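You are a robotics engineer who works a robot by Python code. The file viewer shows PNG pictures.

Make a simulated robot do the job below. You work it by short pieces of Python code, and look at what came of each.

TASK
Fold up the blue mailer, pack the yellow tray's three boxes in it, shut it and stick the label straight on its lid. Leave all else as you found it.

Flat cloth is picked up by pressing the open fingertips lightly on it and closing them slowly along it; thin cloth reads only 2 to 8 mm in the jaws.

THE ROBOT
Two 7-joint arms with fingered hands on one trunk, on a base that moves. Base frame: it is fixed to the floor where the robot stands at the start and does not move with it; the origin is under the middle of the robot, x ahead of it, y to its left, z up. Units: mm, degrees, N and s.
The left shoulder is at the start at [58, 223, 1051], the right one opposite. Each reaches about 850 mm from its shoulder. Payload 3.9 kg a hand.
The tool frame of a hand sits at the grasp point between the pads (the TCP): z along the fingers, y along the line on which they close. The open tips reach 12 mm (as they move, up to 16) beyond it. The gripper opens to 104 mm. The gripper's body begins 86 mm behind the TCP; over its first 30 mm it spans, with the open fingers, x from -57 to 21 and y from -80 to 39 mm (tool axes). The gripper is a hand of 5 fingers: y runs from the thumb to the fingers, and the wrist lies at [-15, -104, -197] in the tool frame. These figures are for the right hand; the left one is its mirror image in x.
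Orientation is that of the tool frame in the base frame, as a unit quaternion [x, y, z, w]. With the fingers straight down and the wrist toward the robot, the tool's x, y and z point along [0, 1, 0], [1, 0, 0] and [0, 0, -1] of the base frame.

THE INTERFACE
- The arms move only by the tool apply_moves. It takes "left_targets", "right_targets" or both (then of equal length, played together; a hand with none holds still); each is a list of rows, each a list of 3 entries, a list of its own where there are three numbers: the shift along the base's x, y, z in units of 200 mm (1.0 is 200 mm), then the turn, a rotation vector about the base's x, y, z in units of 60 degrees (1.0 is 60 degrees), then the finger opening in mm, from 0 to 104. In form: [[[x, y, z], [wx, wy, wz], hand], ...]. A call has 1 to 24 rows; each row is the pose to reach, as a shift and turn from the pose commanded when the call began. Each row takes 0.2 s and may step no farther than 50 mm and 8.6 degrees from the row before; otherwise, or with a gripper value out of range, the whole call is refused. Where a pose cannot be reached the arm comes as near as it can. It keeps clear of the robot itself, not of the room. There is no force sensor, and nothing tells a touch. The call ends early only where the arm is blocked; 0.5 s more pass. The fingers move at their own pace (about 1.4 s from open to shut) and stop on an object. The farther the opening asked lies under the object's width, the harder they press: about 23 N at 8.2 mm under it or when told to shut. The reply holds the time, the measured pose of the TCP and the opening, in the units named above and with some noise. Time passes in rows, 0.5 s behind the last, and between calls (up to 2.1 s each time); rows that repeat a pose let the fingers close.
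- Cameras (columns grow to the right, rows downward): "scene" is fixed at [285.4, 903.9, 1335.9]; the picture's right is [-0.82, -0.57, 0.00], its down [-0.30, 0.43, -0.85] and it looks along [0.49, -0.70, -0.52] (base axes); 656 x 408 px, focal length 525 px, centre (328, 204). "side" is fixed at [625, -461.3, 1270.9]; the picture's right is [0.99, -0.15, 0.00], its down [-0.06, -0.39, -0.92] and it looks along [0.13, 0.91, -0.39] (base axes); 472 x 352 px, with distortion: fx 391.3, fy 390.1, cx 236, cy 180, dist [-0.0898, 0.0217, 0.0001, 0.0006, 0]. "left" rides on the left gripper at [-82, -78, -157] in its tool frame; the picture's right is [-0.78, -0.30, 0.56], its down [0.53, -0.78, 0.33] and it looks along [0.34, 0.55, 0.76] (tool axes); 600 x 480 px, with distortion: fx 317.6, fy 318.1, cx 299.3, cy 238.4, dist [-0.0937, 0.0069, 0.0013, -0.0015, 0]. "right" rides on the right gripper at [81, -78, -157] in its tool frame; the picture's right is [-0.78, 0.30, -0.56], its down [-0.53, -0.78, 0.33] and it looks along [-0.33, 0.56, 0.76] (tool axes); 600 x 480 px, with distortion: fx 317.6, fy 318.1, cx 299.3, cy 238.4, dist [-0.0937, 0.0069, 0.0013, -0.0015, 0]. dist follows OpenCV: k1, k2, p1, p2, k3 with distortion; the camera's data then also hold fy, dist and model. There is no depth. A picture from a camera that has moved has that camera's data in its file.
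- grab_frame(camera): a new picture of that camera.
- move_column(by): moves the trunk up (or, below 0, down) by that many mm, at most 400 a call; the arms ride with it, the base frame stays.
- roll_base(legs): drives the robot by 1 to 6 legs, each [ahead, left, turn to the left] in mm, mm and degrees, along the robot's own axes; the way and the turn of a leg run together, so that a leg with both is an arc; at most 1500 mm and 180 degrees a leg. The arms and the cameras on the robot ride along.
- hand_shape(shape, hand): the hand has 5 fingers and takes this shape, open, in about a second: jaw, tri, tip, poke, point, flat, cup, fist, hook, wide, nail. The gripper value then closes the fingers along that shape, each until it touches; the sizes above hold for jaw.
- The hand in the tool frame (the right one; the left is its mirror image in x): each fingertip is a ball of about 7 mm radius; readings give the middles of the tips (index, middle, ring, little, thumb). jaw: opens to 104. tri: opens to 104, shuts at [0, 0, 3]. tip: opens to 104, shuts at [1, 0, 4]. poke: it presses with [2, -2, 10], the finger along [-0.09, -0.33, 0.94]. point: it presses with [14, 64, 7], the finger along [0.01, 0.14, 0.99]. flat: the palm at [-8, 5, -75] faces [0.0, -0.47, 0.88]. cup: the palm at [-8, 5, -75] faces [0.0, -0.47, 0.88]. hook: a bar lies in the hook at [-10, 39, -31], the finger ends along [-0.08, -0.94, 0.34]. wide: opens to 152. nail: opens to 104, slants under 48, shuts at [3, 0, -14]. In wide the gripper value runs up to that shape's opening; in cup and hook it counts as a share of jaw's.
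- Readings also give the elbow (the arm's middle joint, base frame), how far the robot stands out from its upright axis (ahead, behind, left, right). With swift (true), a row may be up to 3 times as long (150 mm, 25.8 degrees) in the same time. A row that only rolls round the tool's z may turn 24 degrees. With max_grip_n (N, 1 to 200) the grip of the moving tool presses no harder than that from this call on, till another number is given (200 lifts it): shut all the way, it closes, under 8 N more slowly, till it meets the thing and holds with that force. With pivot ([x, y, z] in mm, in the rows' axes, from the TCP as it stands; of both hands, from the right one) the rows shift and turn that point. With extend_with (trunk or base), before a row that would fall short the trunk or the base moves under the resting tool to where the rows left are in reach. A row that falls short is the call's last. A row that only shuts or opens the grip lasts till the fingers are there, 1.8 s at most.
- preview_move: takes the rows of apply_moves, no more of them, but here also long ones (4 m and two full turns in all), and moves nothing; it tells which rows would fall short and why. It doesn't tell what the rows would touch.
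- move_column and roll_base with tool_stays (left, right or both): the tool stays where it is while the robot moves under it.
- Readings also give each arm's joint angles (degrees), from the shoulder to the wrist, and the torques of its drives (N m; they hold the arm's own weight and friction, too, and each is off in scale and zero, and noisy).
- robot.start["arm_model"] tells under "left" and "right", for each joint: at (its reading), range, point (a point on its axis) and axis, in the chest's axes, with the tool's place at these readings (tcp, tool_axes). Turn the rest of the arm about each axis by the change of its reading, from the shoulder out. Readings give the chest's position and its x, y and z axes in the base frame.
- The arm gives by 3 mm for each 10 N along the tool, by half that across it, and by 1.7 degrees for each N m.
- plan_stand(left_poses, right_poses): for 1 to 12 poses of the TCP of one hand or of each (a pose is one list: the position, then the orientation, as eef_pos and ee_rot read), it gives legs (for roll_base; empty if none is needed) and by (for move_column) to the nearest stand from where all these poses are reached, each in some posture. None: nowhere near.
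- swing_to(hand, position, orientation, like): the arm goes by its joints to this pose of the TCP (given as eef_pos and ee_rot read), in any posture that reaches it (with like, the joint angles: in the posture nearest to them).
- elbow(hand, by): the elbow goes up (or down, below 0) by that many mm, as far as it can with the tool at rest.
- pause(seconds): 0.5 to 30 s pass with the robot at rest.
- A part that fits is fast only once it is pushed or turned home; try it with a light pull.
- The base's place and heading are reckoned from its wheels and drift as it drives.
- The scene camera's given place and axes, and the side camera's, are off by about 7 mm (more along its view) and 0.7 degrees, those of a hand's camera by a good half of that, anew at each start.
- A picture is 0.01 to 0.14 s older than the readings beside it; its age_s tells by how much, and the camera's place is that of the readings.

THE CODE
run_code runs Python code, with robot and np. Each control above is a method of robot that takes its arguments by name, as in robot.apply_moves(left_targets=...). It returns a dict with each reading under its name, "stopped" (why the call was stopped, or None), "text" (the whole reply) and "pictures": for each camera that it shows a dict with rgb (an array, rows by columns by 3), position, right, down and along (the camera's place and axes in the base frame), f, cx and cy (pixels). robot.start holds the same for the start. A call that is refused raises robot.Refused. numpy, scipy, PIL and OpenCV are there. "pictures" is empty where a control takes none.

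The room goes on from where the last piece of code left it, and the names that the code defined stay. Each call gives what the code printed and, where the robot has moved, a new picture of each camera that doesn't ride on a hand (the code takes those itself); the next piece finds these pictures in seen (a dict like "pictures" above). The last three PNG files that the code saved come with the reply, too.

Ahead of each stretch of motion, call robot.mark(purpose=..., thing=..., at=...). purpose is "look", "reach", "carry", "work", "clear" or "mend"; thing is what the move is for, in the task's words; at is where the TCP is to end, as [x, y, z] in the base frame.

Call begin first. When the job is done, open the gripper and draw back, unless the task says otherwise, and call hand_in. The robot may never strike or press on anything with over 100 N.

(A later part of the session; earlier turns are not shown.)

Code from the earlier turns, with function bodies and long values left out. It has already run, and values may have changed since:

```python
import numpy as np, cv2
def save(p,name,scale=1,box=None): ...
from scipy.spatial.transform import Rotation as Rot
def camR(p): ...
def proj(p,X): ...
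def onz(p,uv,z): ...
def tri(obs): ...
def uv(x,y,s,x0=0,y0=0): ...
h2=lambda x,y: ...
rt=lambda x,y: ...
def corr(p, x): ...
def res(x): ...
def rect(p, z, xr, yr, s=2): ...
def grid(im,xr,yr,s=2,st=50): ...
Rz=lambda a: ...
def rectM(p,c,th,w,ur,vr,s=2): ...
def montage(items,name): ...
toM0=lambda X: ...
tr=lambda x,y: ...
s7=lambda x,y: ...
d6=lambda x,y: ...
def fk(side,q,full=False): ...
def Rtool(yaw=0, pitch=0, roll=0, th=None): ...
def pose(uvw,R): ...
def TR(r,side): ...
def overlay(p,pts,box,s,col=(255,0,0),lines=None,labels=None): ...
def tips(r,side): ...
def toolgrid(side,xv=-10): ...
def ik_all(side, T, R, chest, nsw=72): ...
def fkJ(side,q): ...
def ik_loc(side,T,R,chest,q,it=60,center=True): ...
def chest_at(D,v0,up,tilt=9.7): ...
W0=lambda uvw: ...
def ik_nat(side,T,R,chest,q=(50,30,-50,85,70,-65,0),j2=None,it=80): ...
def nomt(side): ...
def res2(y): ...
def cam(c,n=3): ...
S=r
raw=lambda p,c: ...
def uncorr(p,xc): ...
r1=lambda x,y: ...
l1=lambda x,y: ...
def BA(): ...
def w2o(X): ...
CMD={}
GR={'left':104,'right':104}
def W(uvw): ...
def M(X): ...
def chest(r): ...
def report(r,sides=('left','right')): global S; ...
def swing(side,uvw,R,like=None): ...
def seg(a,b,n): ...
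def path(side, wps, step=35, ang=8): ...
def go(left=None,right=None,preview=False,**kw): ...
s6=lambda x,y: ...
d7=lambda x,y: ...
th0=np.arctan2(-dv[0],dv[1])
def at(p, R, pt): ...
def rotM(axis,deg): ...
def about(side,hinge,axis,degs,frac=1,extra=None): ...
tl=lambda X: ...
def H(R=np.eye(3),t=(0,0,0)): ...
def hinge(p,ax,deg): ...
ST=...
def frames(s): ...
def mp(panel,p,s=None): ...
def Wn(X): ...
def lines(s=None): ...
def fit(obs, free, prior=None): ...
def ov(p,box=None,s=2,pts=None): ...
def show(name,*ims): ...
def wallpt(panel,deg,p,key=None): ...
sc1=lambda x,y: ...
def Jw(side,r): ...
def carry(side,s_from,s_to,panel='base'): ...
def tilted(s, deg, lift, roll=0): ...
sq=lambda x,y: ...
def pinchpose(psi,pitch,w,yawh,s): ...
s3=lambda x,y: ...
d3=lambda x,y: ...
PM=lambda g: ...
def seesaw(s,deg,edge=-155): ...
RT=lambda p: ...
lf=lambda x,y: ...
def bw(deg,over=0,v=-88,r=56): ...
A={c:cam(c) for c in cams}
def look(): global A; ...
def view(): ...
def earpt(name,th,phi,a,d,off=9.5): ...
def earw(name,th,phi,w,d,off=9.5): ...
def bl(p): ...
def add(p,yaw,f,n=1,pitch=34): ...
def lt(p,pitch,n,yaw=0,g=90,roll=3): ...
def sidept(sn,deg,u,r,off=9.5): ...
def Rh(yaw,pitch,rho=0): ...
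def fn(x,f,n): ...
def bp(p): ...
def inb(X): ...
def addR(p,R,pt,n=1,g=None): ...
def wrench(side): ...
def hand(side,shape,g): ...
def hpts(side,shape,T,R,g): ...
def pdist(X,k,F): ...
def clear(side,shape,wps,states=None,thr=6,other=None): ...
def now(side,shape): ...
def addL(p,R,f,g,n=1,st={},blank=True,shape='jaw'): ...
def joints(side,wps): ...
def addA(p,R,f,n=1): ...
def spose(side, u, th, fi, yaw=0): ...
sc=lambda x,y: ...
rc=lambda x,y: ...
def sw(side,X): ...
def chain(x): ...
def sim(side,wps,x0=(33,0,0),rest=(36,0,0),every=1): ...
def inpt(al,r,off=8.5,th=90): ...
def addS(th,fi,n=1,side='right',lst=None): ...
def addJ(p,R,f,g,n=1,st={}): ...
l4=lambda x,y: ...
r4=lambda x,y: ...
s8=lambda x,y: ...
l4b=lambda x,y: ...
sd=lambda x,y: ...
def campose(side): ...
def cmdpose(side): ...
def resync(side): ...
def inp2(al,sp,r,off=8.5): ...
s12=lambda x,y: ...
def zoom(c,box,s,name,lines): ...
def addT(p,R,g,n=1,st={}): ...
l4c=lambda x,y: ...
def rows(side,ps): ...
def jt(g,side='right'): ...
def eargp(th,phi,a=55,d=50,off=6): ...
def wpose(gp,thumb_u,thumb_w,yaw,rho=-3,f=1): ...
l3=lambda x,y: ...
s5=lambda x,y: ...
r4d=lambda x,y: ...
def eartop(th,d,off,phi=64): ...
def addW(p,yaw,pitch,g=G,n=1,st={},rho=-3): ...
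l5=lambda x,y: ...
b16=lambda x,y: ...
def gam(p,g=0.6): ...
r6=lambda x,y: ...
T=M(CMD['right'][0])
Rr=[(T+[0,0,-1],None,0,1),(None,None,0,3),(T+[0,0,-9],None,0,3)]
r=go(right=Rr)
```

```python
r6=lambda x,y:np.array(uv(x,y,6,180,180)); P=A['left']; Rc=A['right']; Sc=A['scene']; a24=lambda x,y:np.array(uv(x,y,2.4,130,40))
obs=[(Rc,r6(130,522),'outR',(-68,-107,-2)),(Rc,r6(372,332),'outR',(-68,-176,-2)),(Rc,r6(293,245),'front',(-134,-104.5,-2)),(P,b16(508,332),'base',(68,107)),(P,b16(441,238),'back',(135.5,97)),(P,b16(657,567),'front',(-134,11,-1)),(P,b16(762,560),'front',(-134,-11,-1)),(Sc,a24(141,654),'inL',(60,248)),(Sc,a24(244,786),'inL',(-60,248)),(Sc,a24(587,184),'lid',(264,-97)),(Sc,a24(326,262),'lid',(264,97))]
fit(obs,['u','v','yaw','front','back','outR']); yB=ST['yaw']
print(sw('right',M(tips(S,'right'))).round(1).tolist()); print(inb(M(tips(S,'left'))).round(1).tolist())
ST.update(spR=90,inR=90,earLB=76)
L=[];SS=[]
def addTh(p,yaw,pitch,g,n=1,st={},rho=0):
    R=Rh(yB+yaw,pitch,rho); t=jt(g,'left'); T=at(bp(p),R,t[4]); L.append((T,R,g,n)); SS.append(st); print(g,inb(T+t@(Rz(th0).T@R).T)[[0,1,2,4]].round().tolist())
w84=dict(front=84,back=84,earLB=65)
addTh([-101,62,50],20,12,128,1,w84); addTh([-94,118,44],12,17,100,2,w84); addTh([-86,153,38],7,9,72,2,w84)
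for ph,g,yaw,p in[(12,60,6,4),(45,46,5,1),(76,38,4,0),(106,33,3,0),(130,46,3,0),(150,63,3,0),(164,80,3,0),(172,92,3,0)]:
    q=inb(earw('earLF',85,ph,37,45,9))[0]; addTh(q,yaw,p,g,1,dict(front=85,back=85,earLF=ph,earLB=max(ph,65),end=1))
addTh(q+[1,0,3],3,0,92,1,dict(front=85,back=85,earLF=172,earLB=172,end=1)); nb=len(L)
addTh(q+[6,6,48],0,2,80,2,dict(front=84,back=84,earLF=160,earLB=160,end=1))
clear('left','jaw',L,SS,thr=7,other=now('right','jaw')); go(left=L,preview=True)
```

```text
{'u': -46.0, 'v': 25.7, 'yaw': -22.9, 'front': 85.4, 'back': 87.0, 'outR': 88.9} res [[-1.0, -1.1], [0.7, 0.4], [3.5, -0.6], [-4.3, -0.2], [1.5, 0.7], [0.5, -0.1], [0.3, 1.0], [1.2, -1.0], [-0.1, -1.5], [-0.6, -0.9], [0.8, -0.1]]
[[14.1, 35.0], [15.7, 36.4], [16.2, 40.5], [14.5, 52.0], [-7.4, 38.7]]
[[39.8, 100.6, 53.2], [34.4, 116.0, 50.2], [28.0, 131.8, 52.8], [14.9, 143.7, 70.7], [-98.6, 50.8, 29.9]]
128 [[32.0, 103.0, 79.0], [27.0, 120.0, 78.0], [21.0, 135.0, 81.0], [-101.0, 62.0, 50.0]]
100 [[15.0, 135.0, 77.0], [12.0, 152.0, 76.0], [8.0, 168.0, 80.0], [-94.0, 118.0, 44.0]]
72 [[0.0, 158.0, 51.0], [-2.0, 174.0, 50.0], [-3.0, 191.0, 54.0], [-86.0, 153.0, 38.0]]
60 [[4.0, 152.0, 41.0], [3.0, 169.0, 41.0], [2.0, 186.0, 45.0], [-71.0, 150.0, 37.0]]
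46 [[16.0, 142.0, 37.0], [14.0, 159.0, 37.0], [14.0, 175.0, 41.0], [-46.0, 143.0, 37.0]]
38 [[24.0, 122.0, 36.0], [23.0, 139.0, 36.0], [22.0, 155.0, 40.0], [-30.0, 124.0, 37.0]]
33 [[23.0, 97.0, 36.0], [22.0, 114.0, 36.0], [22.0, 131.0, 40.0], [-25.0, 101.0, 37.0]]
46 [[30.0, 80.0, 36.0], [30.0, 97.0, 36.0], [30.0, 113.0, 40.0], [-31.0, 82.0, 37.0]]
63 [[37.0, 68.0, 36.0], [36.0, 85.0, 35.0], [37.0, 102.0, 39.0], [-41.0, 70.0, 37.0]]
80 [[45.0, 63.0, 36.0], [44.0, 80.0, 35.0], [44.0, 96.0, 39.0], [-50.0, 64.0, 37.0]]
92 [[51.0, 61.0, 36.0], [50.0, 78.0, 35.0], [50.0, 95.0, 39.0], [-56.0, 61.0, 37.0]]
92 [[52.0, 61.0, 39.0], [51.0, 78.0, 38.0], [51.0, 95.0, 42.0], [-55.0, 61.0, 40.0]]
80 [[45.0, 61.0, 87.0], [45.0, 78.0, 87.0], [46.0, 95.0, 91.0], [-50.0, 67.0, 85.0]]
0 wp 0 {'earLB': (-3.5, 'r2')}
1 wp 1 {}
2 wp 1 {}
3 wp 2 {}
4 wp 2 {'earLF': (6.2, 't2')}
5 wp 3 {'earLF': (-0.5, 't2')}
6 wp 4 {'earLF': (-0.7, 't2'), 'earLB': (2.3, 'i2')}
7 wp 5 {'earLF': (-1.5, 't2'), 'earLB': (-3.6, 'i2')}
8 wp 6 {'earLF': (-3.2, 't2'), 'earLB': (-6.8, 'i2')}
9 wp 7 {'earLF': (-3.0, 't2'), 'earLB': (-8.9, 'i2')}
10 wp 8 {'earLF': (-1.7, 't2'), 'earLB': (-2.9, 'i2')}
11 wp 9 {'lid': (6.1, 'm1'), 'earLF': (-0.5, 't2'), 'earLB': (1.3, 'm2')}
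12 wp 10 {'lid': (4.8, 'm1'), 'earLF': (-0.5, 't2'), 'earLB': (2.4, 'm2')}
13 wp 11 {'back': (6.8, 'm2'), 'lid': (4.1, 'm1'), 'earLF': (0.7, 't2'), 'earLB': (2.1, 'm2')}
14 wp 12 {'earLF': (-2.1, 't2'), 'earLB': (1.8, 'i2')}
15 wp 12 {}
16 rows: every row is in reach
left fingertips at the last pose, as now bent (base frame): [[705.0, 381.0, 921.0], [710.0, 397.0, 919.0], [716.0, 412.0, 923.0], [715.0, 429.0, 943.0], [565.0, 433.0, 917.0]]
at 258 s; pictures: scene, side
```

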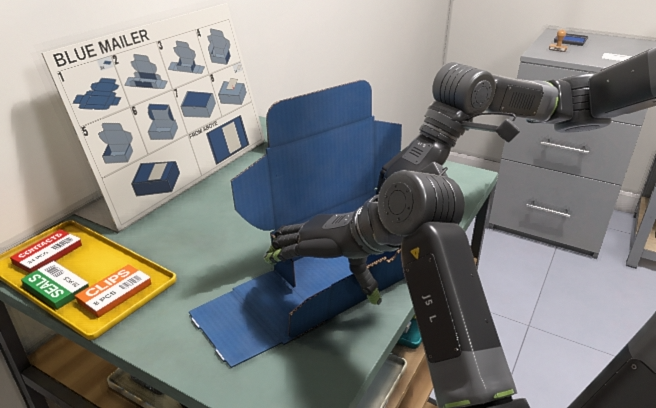

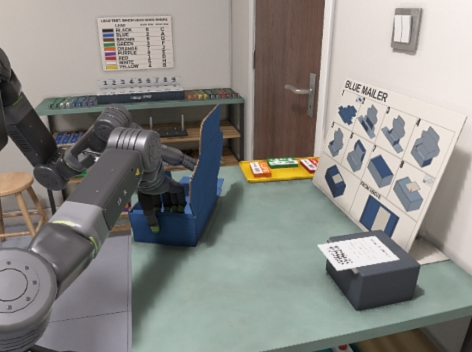

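```python
L[0]=L[0][:3]+(2,)
robot.mark(purpose='work',thing='blue mailer: fold both left ears in',at=W(L[-1][0]).tolist())
r=go(left=L)
wrench('right')
ST.update(front=84,back=84,earLF=78,earLB=78)
look(); save(gam(A['scene']),'s.png',8,(290,130,460,290))
```

```text
left tcp [-23.17  87.68  87.81] err [-1.36 -0.73 -1.1 ] 0.5deg g 83.7 q [ 36.  20. -33. 118.  27. -95.  23.] tq [13.16, -0.11, 4.1, 3.68, -0.25, 1.07, -0.18]
   tips [[18.2, 63.1, 84.6], [24.3, 79.9, 84.8], [30.7, 95.9, 89.1], [37.1, 109.6, 103.5], [-67.4, 106.0, 81.9]]
right tcp [-96.41 -67.05  37.81] err [ 3.29 -0.65  5.43] 0.4deg g 12.1 q [ 46.  38. -54. 118.  61. -72.  -4.] tq [6.81, 3.4, 1.73, 2.86, -0.1, 0.03, -0.07]
   tips [[-96.5, -53.5, 32.9], [-82.3, -60.8, 35.0], [-68.7, -70.5, 38.1], [-53.7, -73.7, 49.7], [-102.0, -73.7, 37.1]]
  >> left joints allow a turn about the tool's z of: [210.0, -40.0]
right rot [-0.26 -0.32 -0.16] M [-0.15 -0.19 -0.1 ] F [21.7 -5.1 18.1]
at 262 s; pictures: scene, side, a.png, b.png, s.png
```

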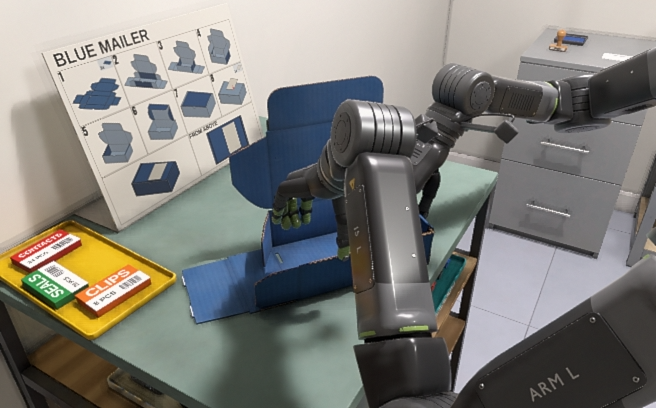

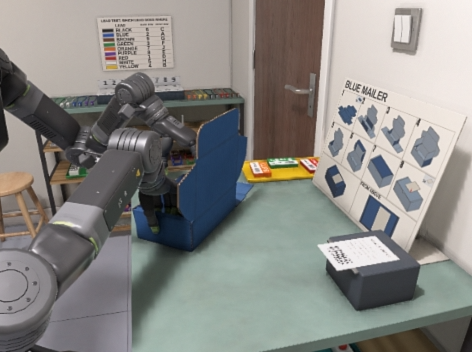

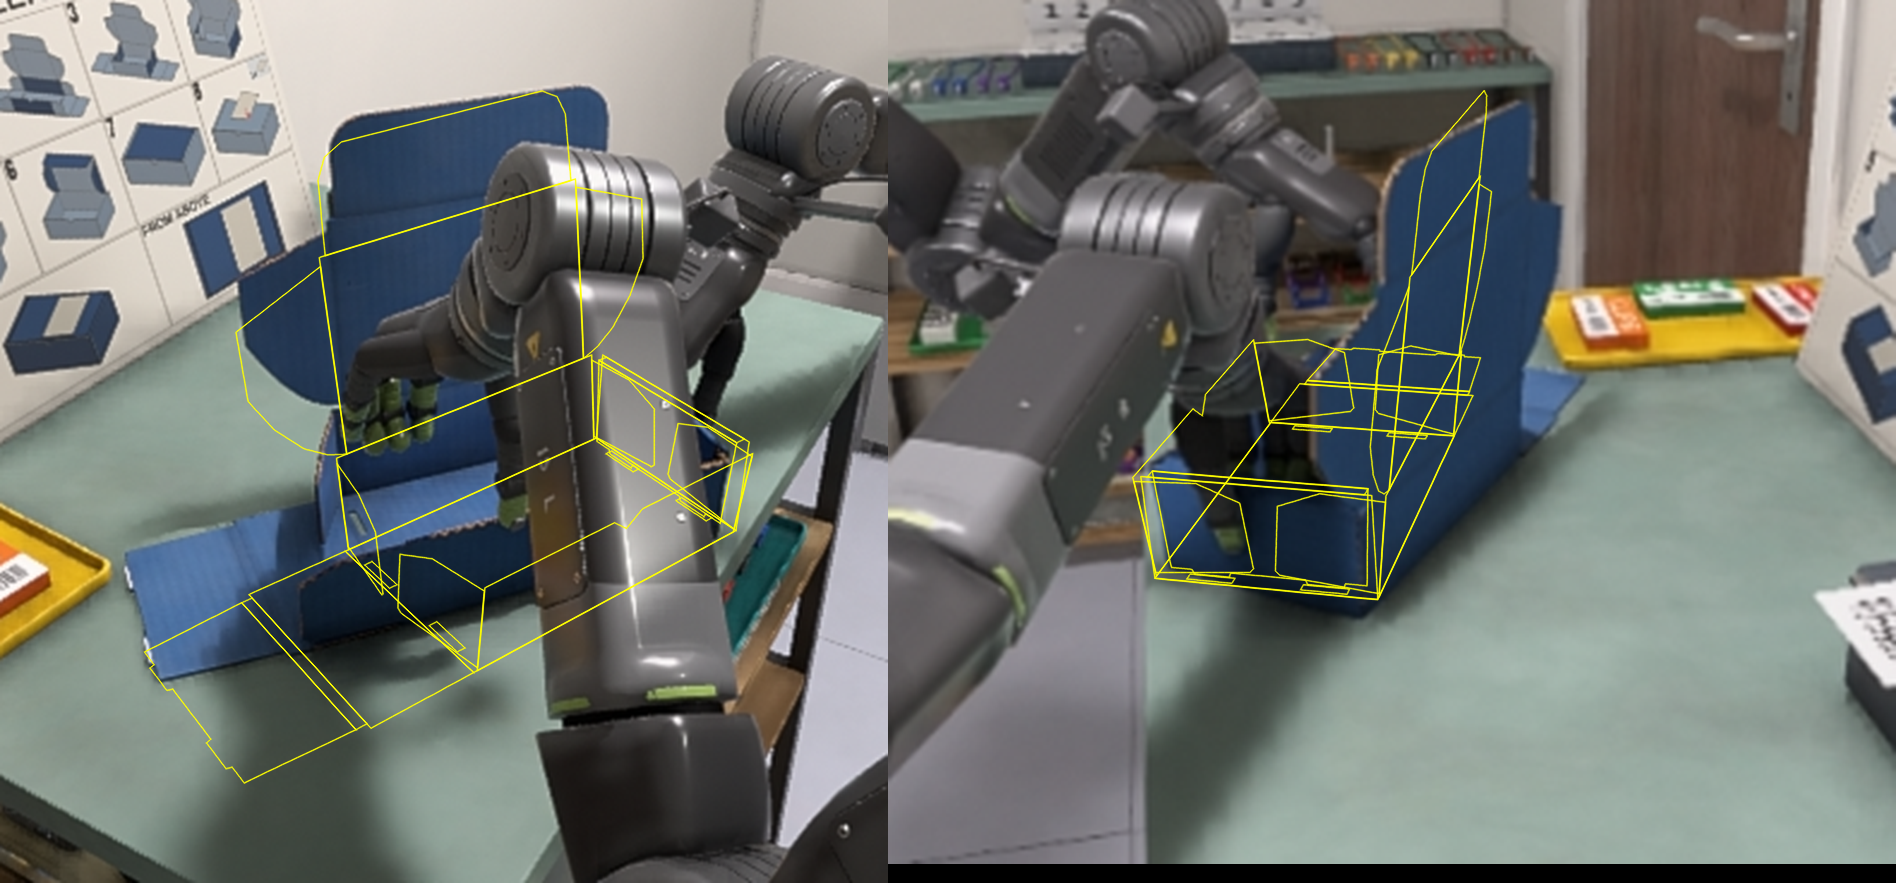

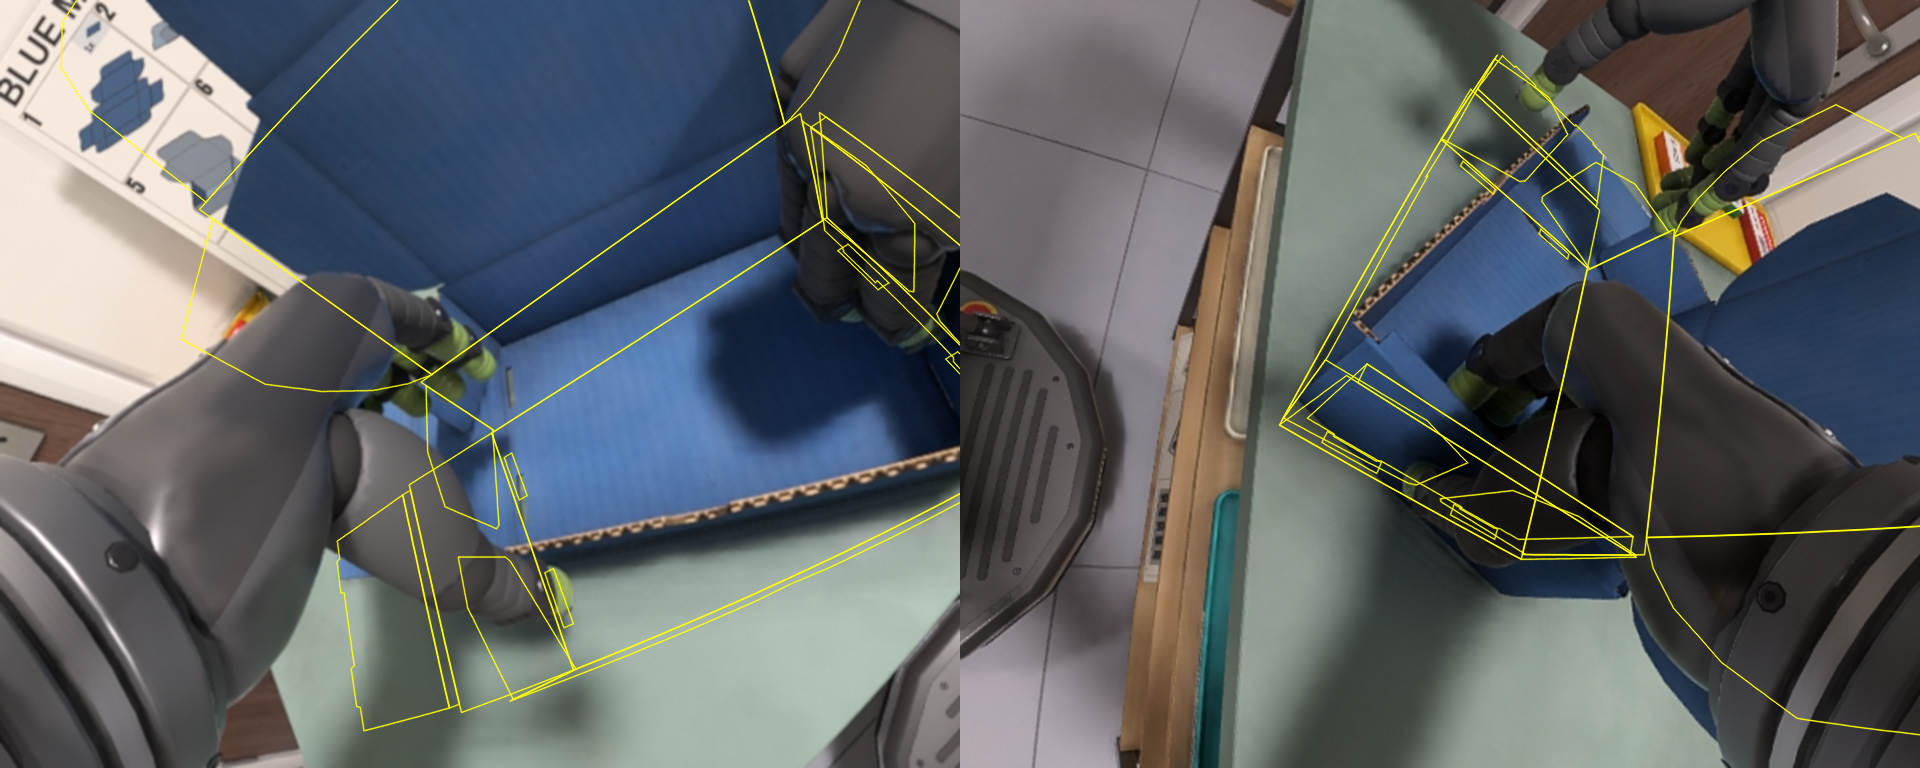

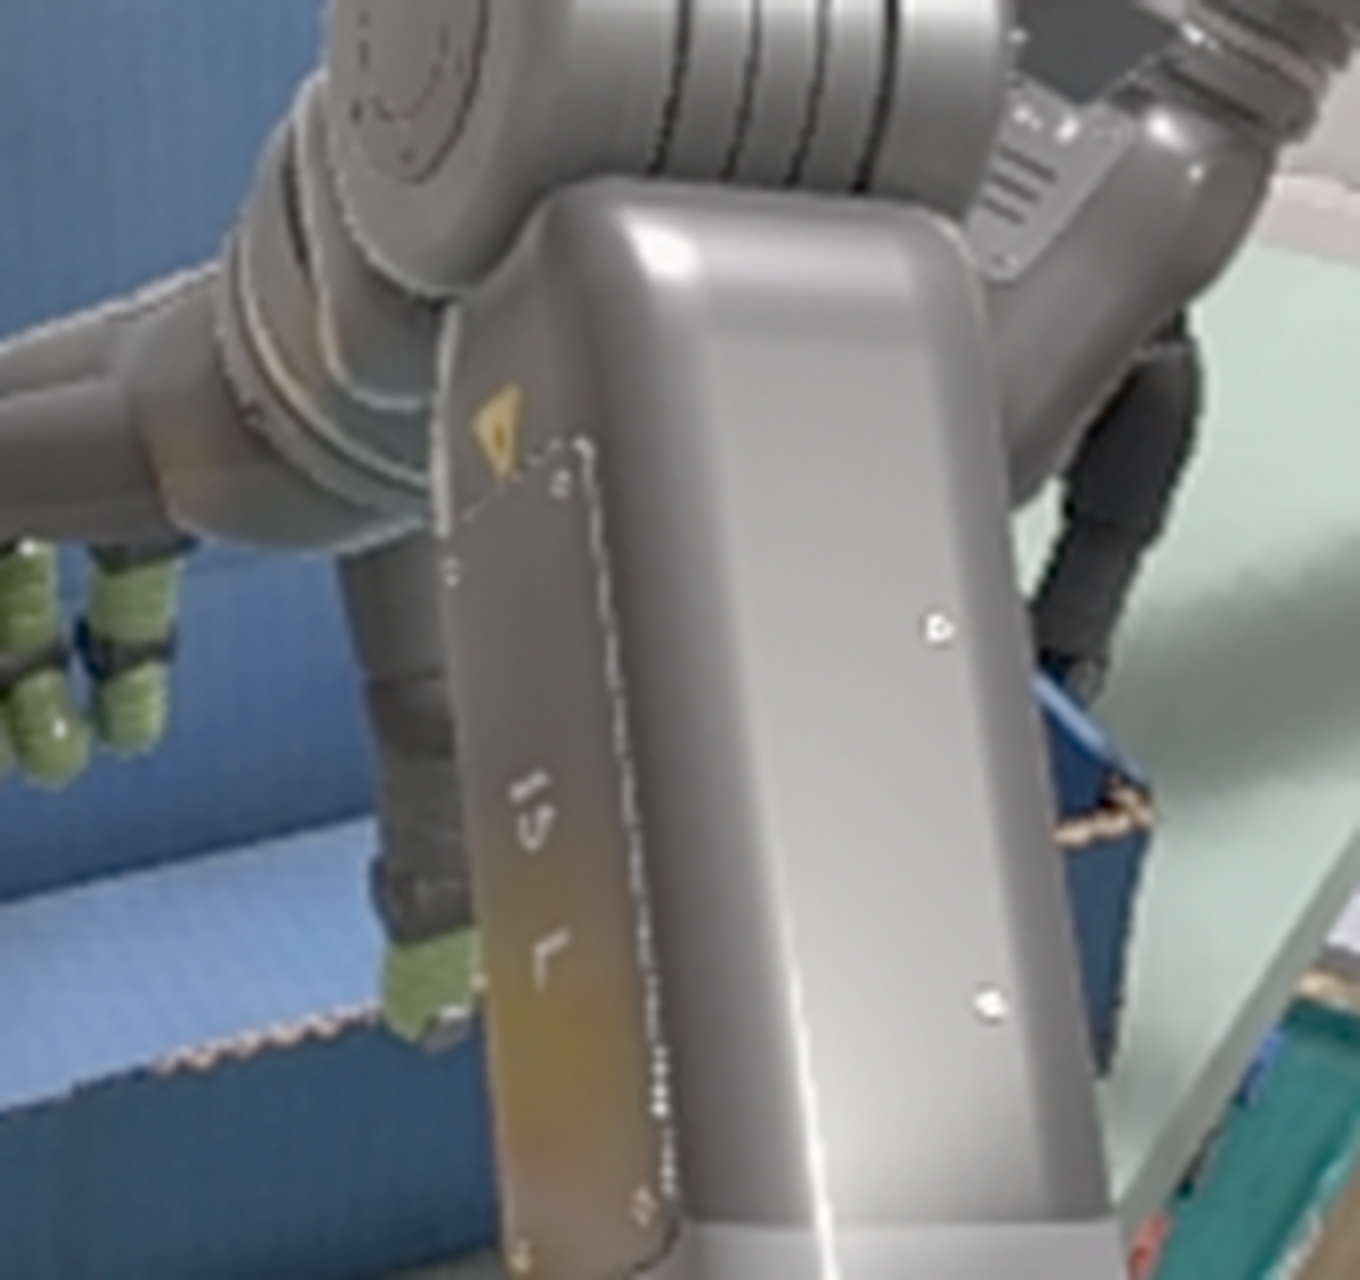

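```python
ST.update(u=-20,v=15,yaw=-40,earLF=0,earLB=65)
P=A['left']; Rc=A['right']; Sc=A['scene']; Sd=A['side']; bR=lambda x,y:np.array(uv(x-960,y,1.6,0,0)); aS=lambda x,y:np.array(uv(x-888,y,3.6,60,80))
obs=[(Sc,a24(125,552),'inL',(60,248)),(Sc,a24(163,680),'inL',(-60,248)),(Sc,a24(328,218),'lid',(264,97)),(Sc,a24(336,404),'back',(135.5,97)),(P,b16(505,346),'base',(68,107)),(P,b16(510,387),'base',(35,101.7)),(P,b16(443,287),'back',(135.5,97)),(P,b16(655,523),'front',(-134,11,-1)),(P,b16(730,505),'front',(-134,-11,-1)),
(Rc,bR(1354,318),'front',(-134,-104.5,-2)),(Rc,bR(1714,301),'back',(135.5,97)),(Rc,bR(1505,596),'outR',(68,-107,-2)),(Sd,aS(1362,618),'outR',(68,-107,-2)),(Sd,aS(1585,374),'inL',(60,248)),(Sd,aS(1560,204),'dustL',(236,155.3))]
fit(obs,['u','v','yaw','front','back','roll','w']); yB=ST['yaw']
print(inb(M(tips(S,'right'))).round(1).tolist()); print(inb(M(tips(S,'left'))).round(1).tolist()); print('flap corner',mp('inL',(60,248)).round())
view(); save(A['scene'],'s.png',5,(0,200,300,360))
```

```text
{'u': -22.9, 'v': 11.7, 'yaw': -37.8, 'front': 86.2, 'back': 88.3, 'roll': 0.4, 'w': 0.6} res [[-0.1, 0.2], [-1.7, -0.7], [0.5, 1.4], [3.0, 1.4], [-4.7, 0.6], [-0.6, 1.5], [2.5, -0.2], [5.9, -1.1], [0.1, 1.6], [3.2, -0.8], [1.2, 3.2], [0.4, -0.3], [0.1, -0.1], [0.2, 0.5], [-0.3, -0.2]]
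[[-18.3, -96.4, 32.9], [-2.5, -93.5, 35.0], [14.2, -92.7, 38.1], [28.0, -86.0, 49.7], [-10.2, -115.7, 37.3]]
[[0.9, 66.4, 83.6], [-4.5, 83.4, 83.7], [-9.3, 99.9, 87.9], [-12.6, 114.9, 102.2], [-93.0, 47.8, 81.0]]
flap corner [177. 171.   2.]
at 262 s; pictures: a.png, b.png, s.png
```

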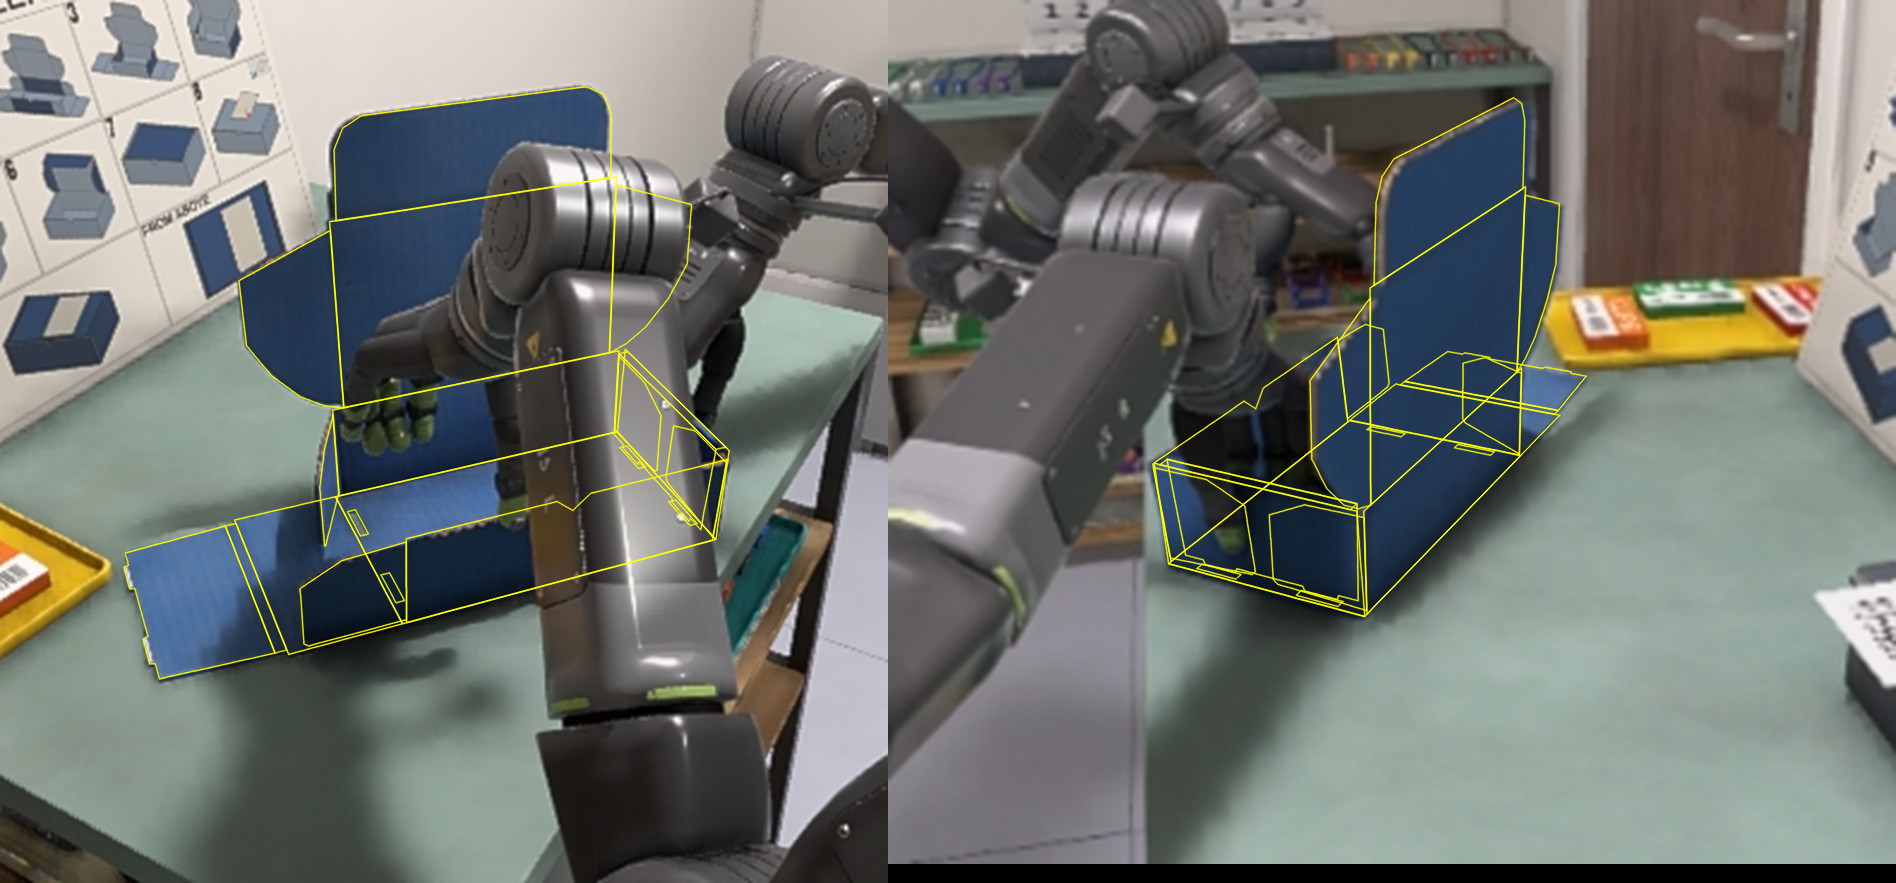

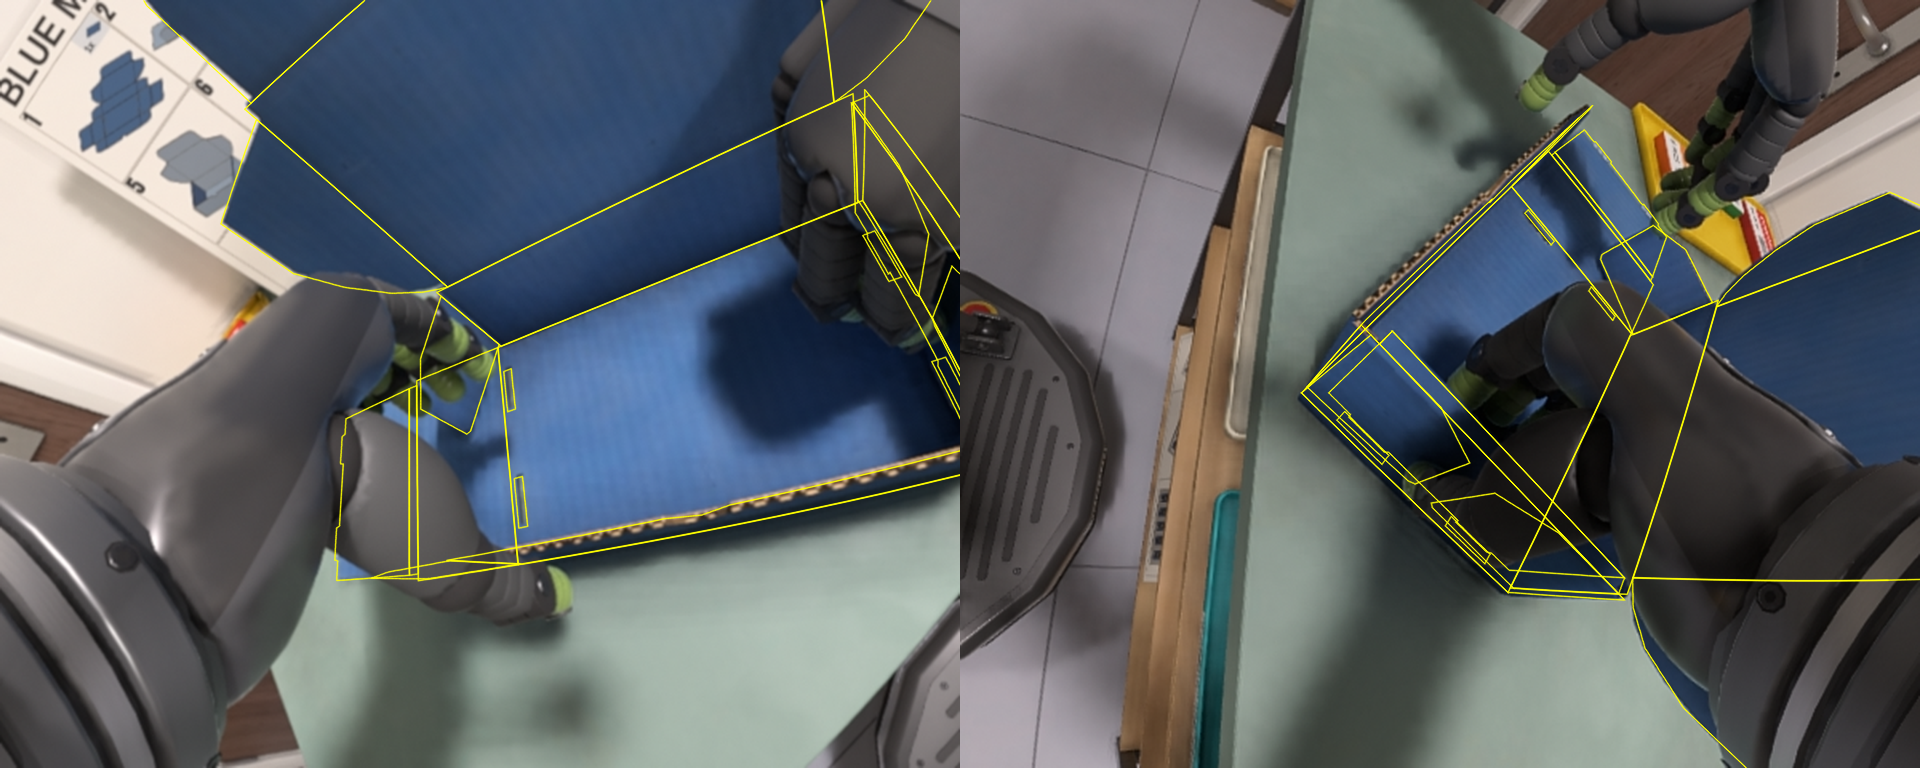

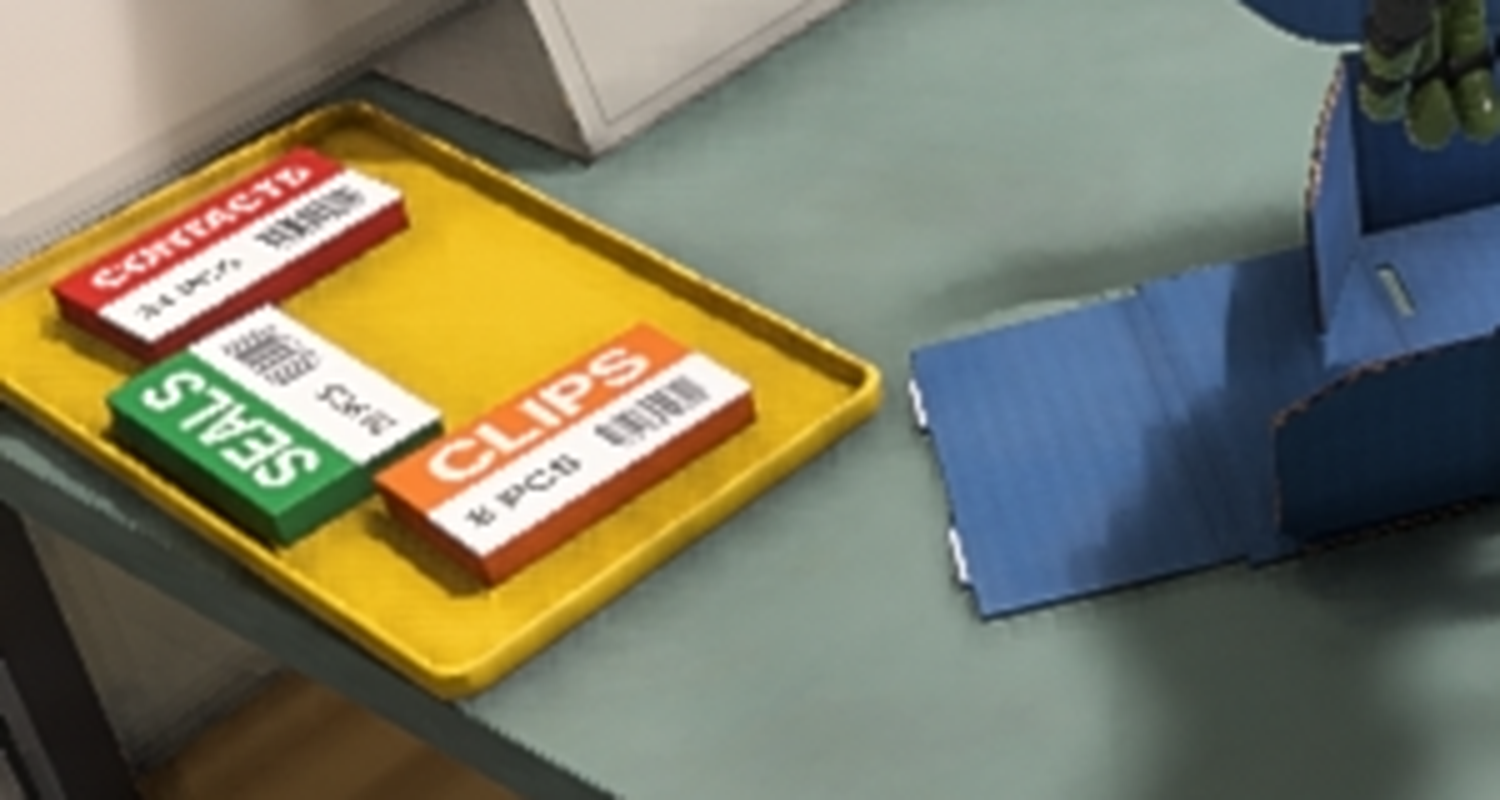

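```python
ST.update(w=0,roll=0); ST0=dict(ST)
def pv(side,wps):
    ps=[(W(w[0]),w[1],w[2] if w[2] is not None else GR[side]) for w in wps]
    print(robot.preview_move(**{side+'_targets':rows(side,ps)})['text'].split('\n'+side+' fingertips')[0])
def jn(side,wps):
    q=np.array(S[side+'_joint angles'],float)
    for w in wps:
        q,e,el=ik_nat(side,W(w[0]),w[1],chest(S)); print(q.round().astype(int).tolist(),round(e,1),M(el).round())
ST.update(u=-52,v=-45,yaw=25); yB=25
def earplan(yaw0=0):
    global L,SS
    L=[];SS=[]; w84=dict(front=86,back=87,earLB=65,earLF=0)
    addTh([-88,153,78],yaw0,0,66,1,w84); addTh([-84,153,44],yaw0+2,0,62,1,w84)
    for ph,g,yaw,p in[(12,56,3,-1),(45,46,3,-3),(76,38,2,-5),(106,33,1,-6),(130,44,0,-6),(150,60,0,-5),(164,76,0,-4),(172,87,0,-3)]:
        q=inb(earw('earLF',86,ph,42,45,9))[0]; addTh(q,yaw,p,g,1,dict(front=86,back=87,earLF=ph,earLB=max(ph,65),end=1))
    return q
q=earplan(); pv('left',L)
print([round(float(np.linalg.norm(w[0]+Rz(th0).T@w[1]@[15,-104,-197]-[-467,225,346]))) for w in L])
R=Rh(yB+90,-2,-3); pv('right',[(bp([-8,-103,38]),Rh(yB+90,-4),0),(at(bp([3,-17,0]),R,jt(86)[1]),R,86)])
```

```text
66 [[-7.0, 147.0, 77.0], [-7.0, 164.0, 76.0], [-6.0, 181.0, 80.0], [-88.0, 153.0, 78.0]]
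62 [[-7.0, 150.0, 43.0], [-7.0, 167.0, 42.0], [-7.0, 183.0, 46.0], [-84.0, 153.0, 44.0]]
56 [[1.0, 148.0, 40.0], [-0.0, 165.0, 39.0], [0.0, 182.0, 43.0], [-70.0, 150.0, 42.0]]
46 [[16.0, 140.0, 38.0], [15.0, 157.0, 37.0], [15.0, 173.0, 41.0], [-45.0, 143.0, 42.0]]
38 [[24.0, 120.0, 36.0], [23.0, 137.0, 36.0], [24.0, 153.0, 40.0], [-29.0, 124.0, 42.0]]
33 [[23.0, 96.0, 36.0], [22.0, 113.0, 36.0], [23.0, 129.0, 40.0], [-25.0, 101.0, 42.0]]
44 [[28.0, 76.0, 35.0], [28.0, 93.0, 34.0], [29.0, 110.0, 38.0], [-31.0, 82.0, 42.0]]
60 [[34.0, 64.0, 34.0], [34.0, 81.0, 34.0], [35.0, 98.0, 38.0], [-41.0, 70.0, 42.0]]
76 [[41.0, 58.0, 35.0], [41.0, 75.0, 34.0], [42.0, 91.0, 38.0], [-50.0, 64.0, 42.0]]
87 [[46.0, 55.0, 36.0], [46.0, 72.0, 35.0], [47.0, 89.0, 39.0], [-56.0, 61.0, 42.0]]
every row is in reach
[284, 296, 305, 323, 346, 367, 382, 390, 394, 395]
every row is in reach
at 262 s; pictures: scene, side
```

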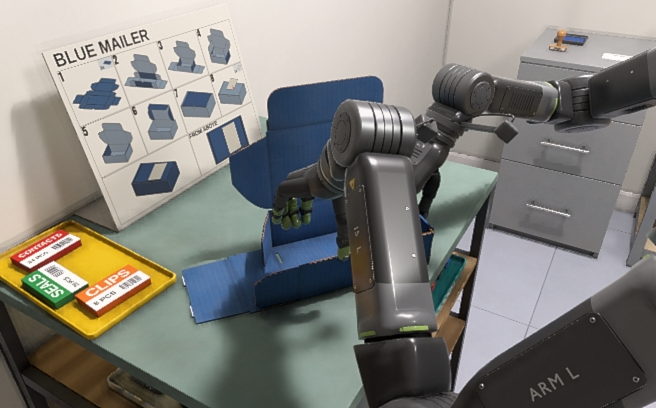

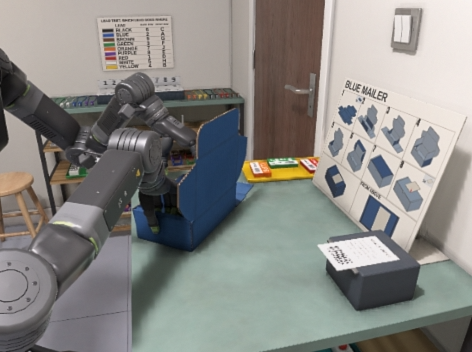

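```python
T0,R0=CMD['right']; T0=M(T0); T1=bp([-9,-104,0]); T1[2]=T0[2]+6
Rr=[(T0+[-6,-12,6],R0,0,1)]
for k,(fu,fv,fy) in enumerate([(0.02,.42,.2),(.2,.65,.45),(.55,.85,.72),(.88,.96,.92),(1,1,1)]):
    Rr.append((np.array([T0[0]+(T1[0]-T0[0])*fu,T0[1]+(T1[1]-T0[1])*fv,T1[2]]),Rz(52*fy)@R0,0,2))
print(Rr[-1][0], np.degrees(Rot.from_matrix(Rz(52)).magnitude()))
L=[];SS=[]; addTh([-90,150,84],-4,0,66,1); e=L[0]
L=[(np.array([-90,95,91.]),Rh(-4,1),74,4),(e[0],e[1],66,6)]
go(left=L,right=Rr,preview=True)
```

```text
[ -16.2  -143.06   38.38] 99.38053468028069
66 [[-10.0, 138.0, 83.0], [-8.0, 155.0, 82.0], [-6.0, 172.0, 86.0], [-90.0, 150.0, 84.0]]
59 rows: every row is in reach
left fingertips at the last pose, as now bent (base frame): [[547.0, 392.0, 904.0], [539.0, 408.0, 905.0], [532.0, 423.0, 909.0], [526.0, 437.0, 923.0], [458.0, 356.0, 905.0]]
right fingertips at the last pose, as now bent (base frame): [[649.0, 176.0, 856.0], [654.0, 192.0, 858.0], [659.0, 208.0, 861.0], [658.0, 223.0, 872.0], [670.0, 176.0, 860.0]]
at 262 s; pictures: scene, side
```

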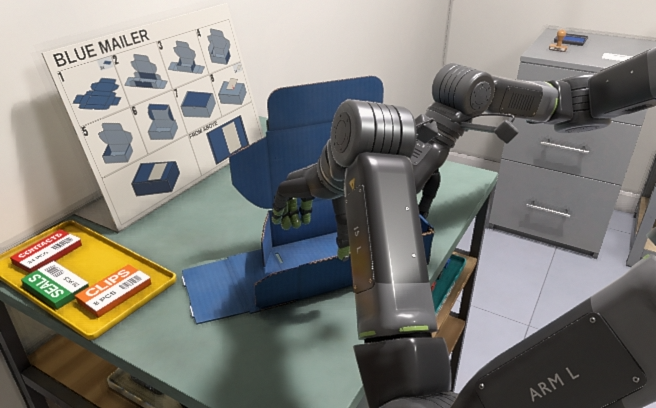

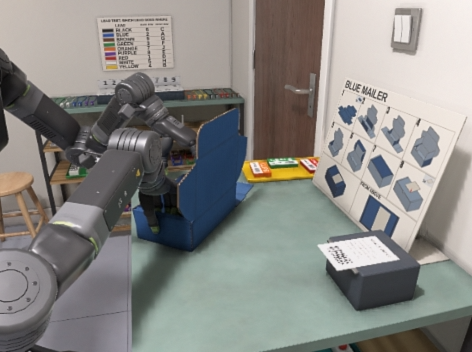

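```python
Rr=[(T0+[-6,-12,6],R0,0,1)]
for k,(fu,fv,fy) in enumerate([(0.02,.42,.2),(.2,.65,.45),(.55,.85,.72),(.88,.96,.92),(1,1,1)]):
    Rr.append((np.array([T0[0]+(T1[0]-T0[0])*fu,T0[1]+(T1[1]-T0[1])*fv,T1[2]]),Rz(np.radians(52*fy))@R0,0,2))
n=len(path('right',Rr)); print(n, np.degrees(Rot.from_matrix(Rr[-1][1]@Rh(25+90,-4).T).as_rotvec()).round(1))
assert n<=12
robot.mark(purpose='carry',thing='blue mailer: turn it so the left flap overhangs the table edge',at=W(Rr[-1][0]).tolist())
r=go(left=L,right=Rr)
wrench('right'); print(S['right_fingertips'])
look()
```

```text
11 [1.5 0.9 3.4]
left tcp [-158.52   68.23   85.01] err [ 0.16  0.63 -1.36] 0.6deg g 66.2 q [  82.   22.  -96.  136.   48. -115.  129.] tq [13.98, 0.26, 5.75, 1.01, -0.41, -0.34, -0.22]
   tips [[-119.8, 76.3, 81.3], [-125.7, 92.6, 80.5], [-129.9, 108.1, 84.5], [-132.9, 122.7, 96.6], [-195.6, 54.1, 83.0]]
right tcp [ -14.6  -140.88   37.71] err [ 1.6   2.18 -0.67] 0.5deg g 10.1 q [ 61.  32. -56.  78.  95. -93. -80.] tq [15.0, 3.39, 4.41, 3.95, 0.25, 0.21, 0.08]
   tips [[-25.8, -133.8, 34.8], [-10.6, -126.0, 33.8], [5.1, -119.3, 38.0], [16.7, -111.0, 49.5], [-9.7, -148.7, 36.1]]
  >> left joints allow a turn about the tool's z of: [290.0, -40.0]
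  >> right joints allow a turn about the tool's z of: [150.0, -110.0]
right rot [ 0.02 -0.14  0.43] M [ 0.01 -0.08  0.26] F [10.6 14.6 -2.4]
[[6.4, 11.7, 2.4], [-10.7, 11.3, 3.5], [-27.7, 9.4, -0.6], [-41.9, 10.6, -12.1], [-0.5, -9.1, 2.0]]
at 266 s; pictures: scene, side, a.png, b.png
```

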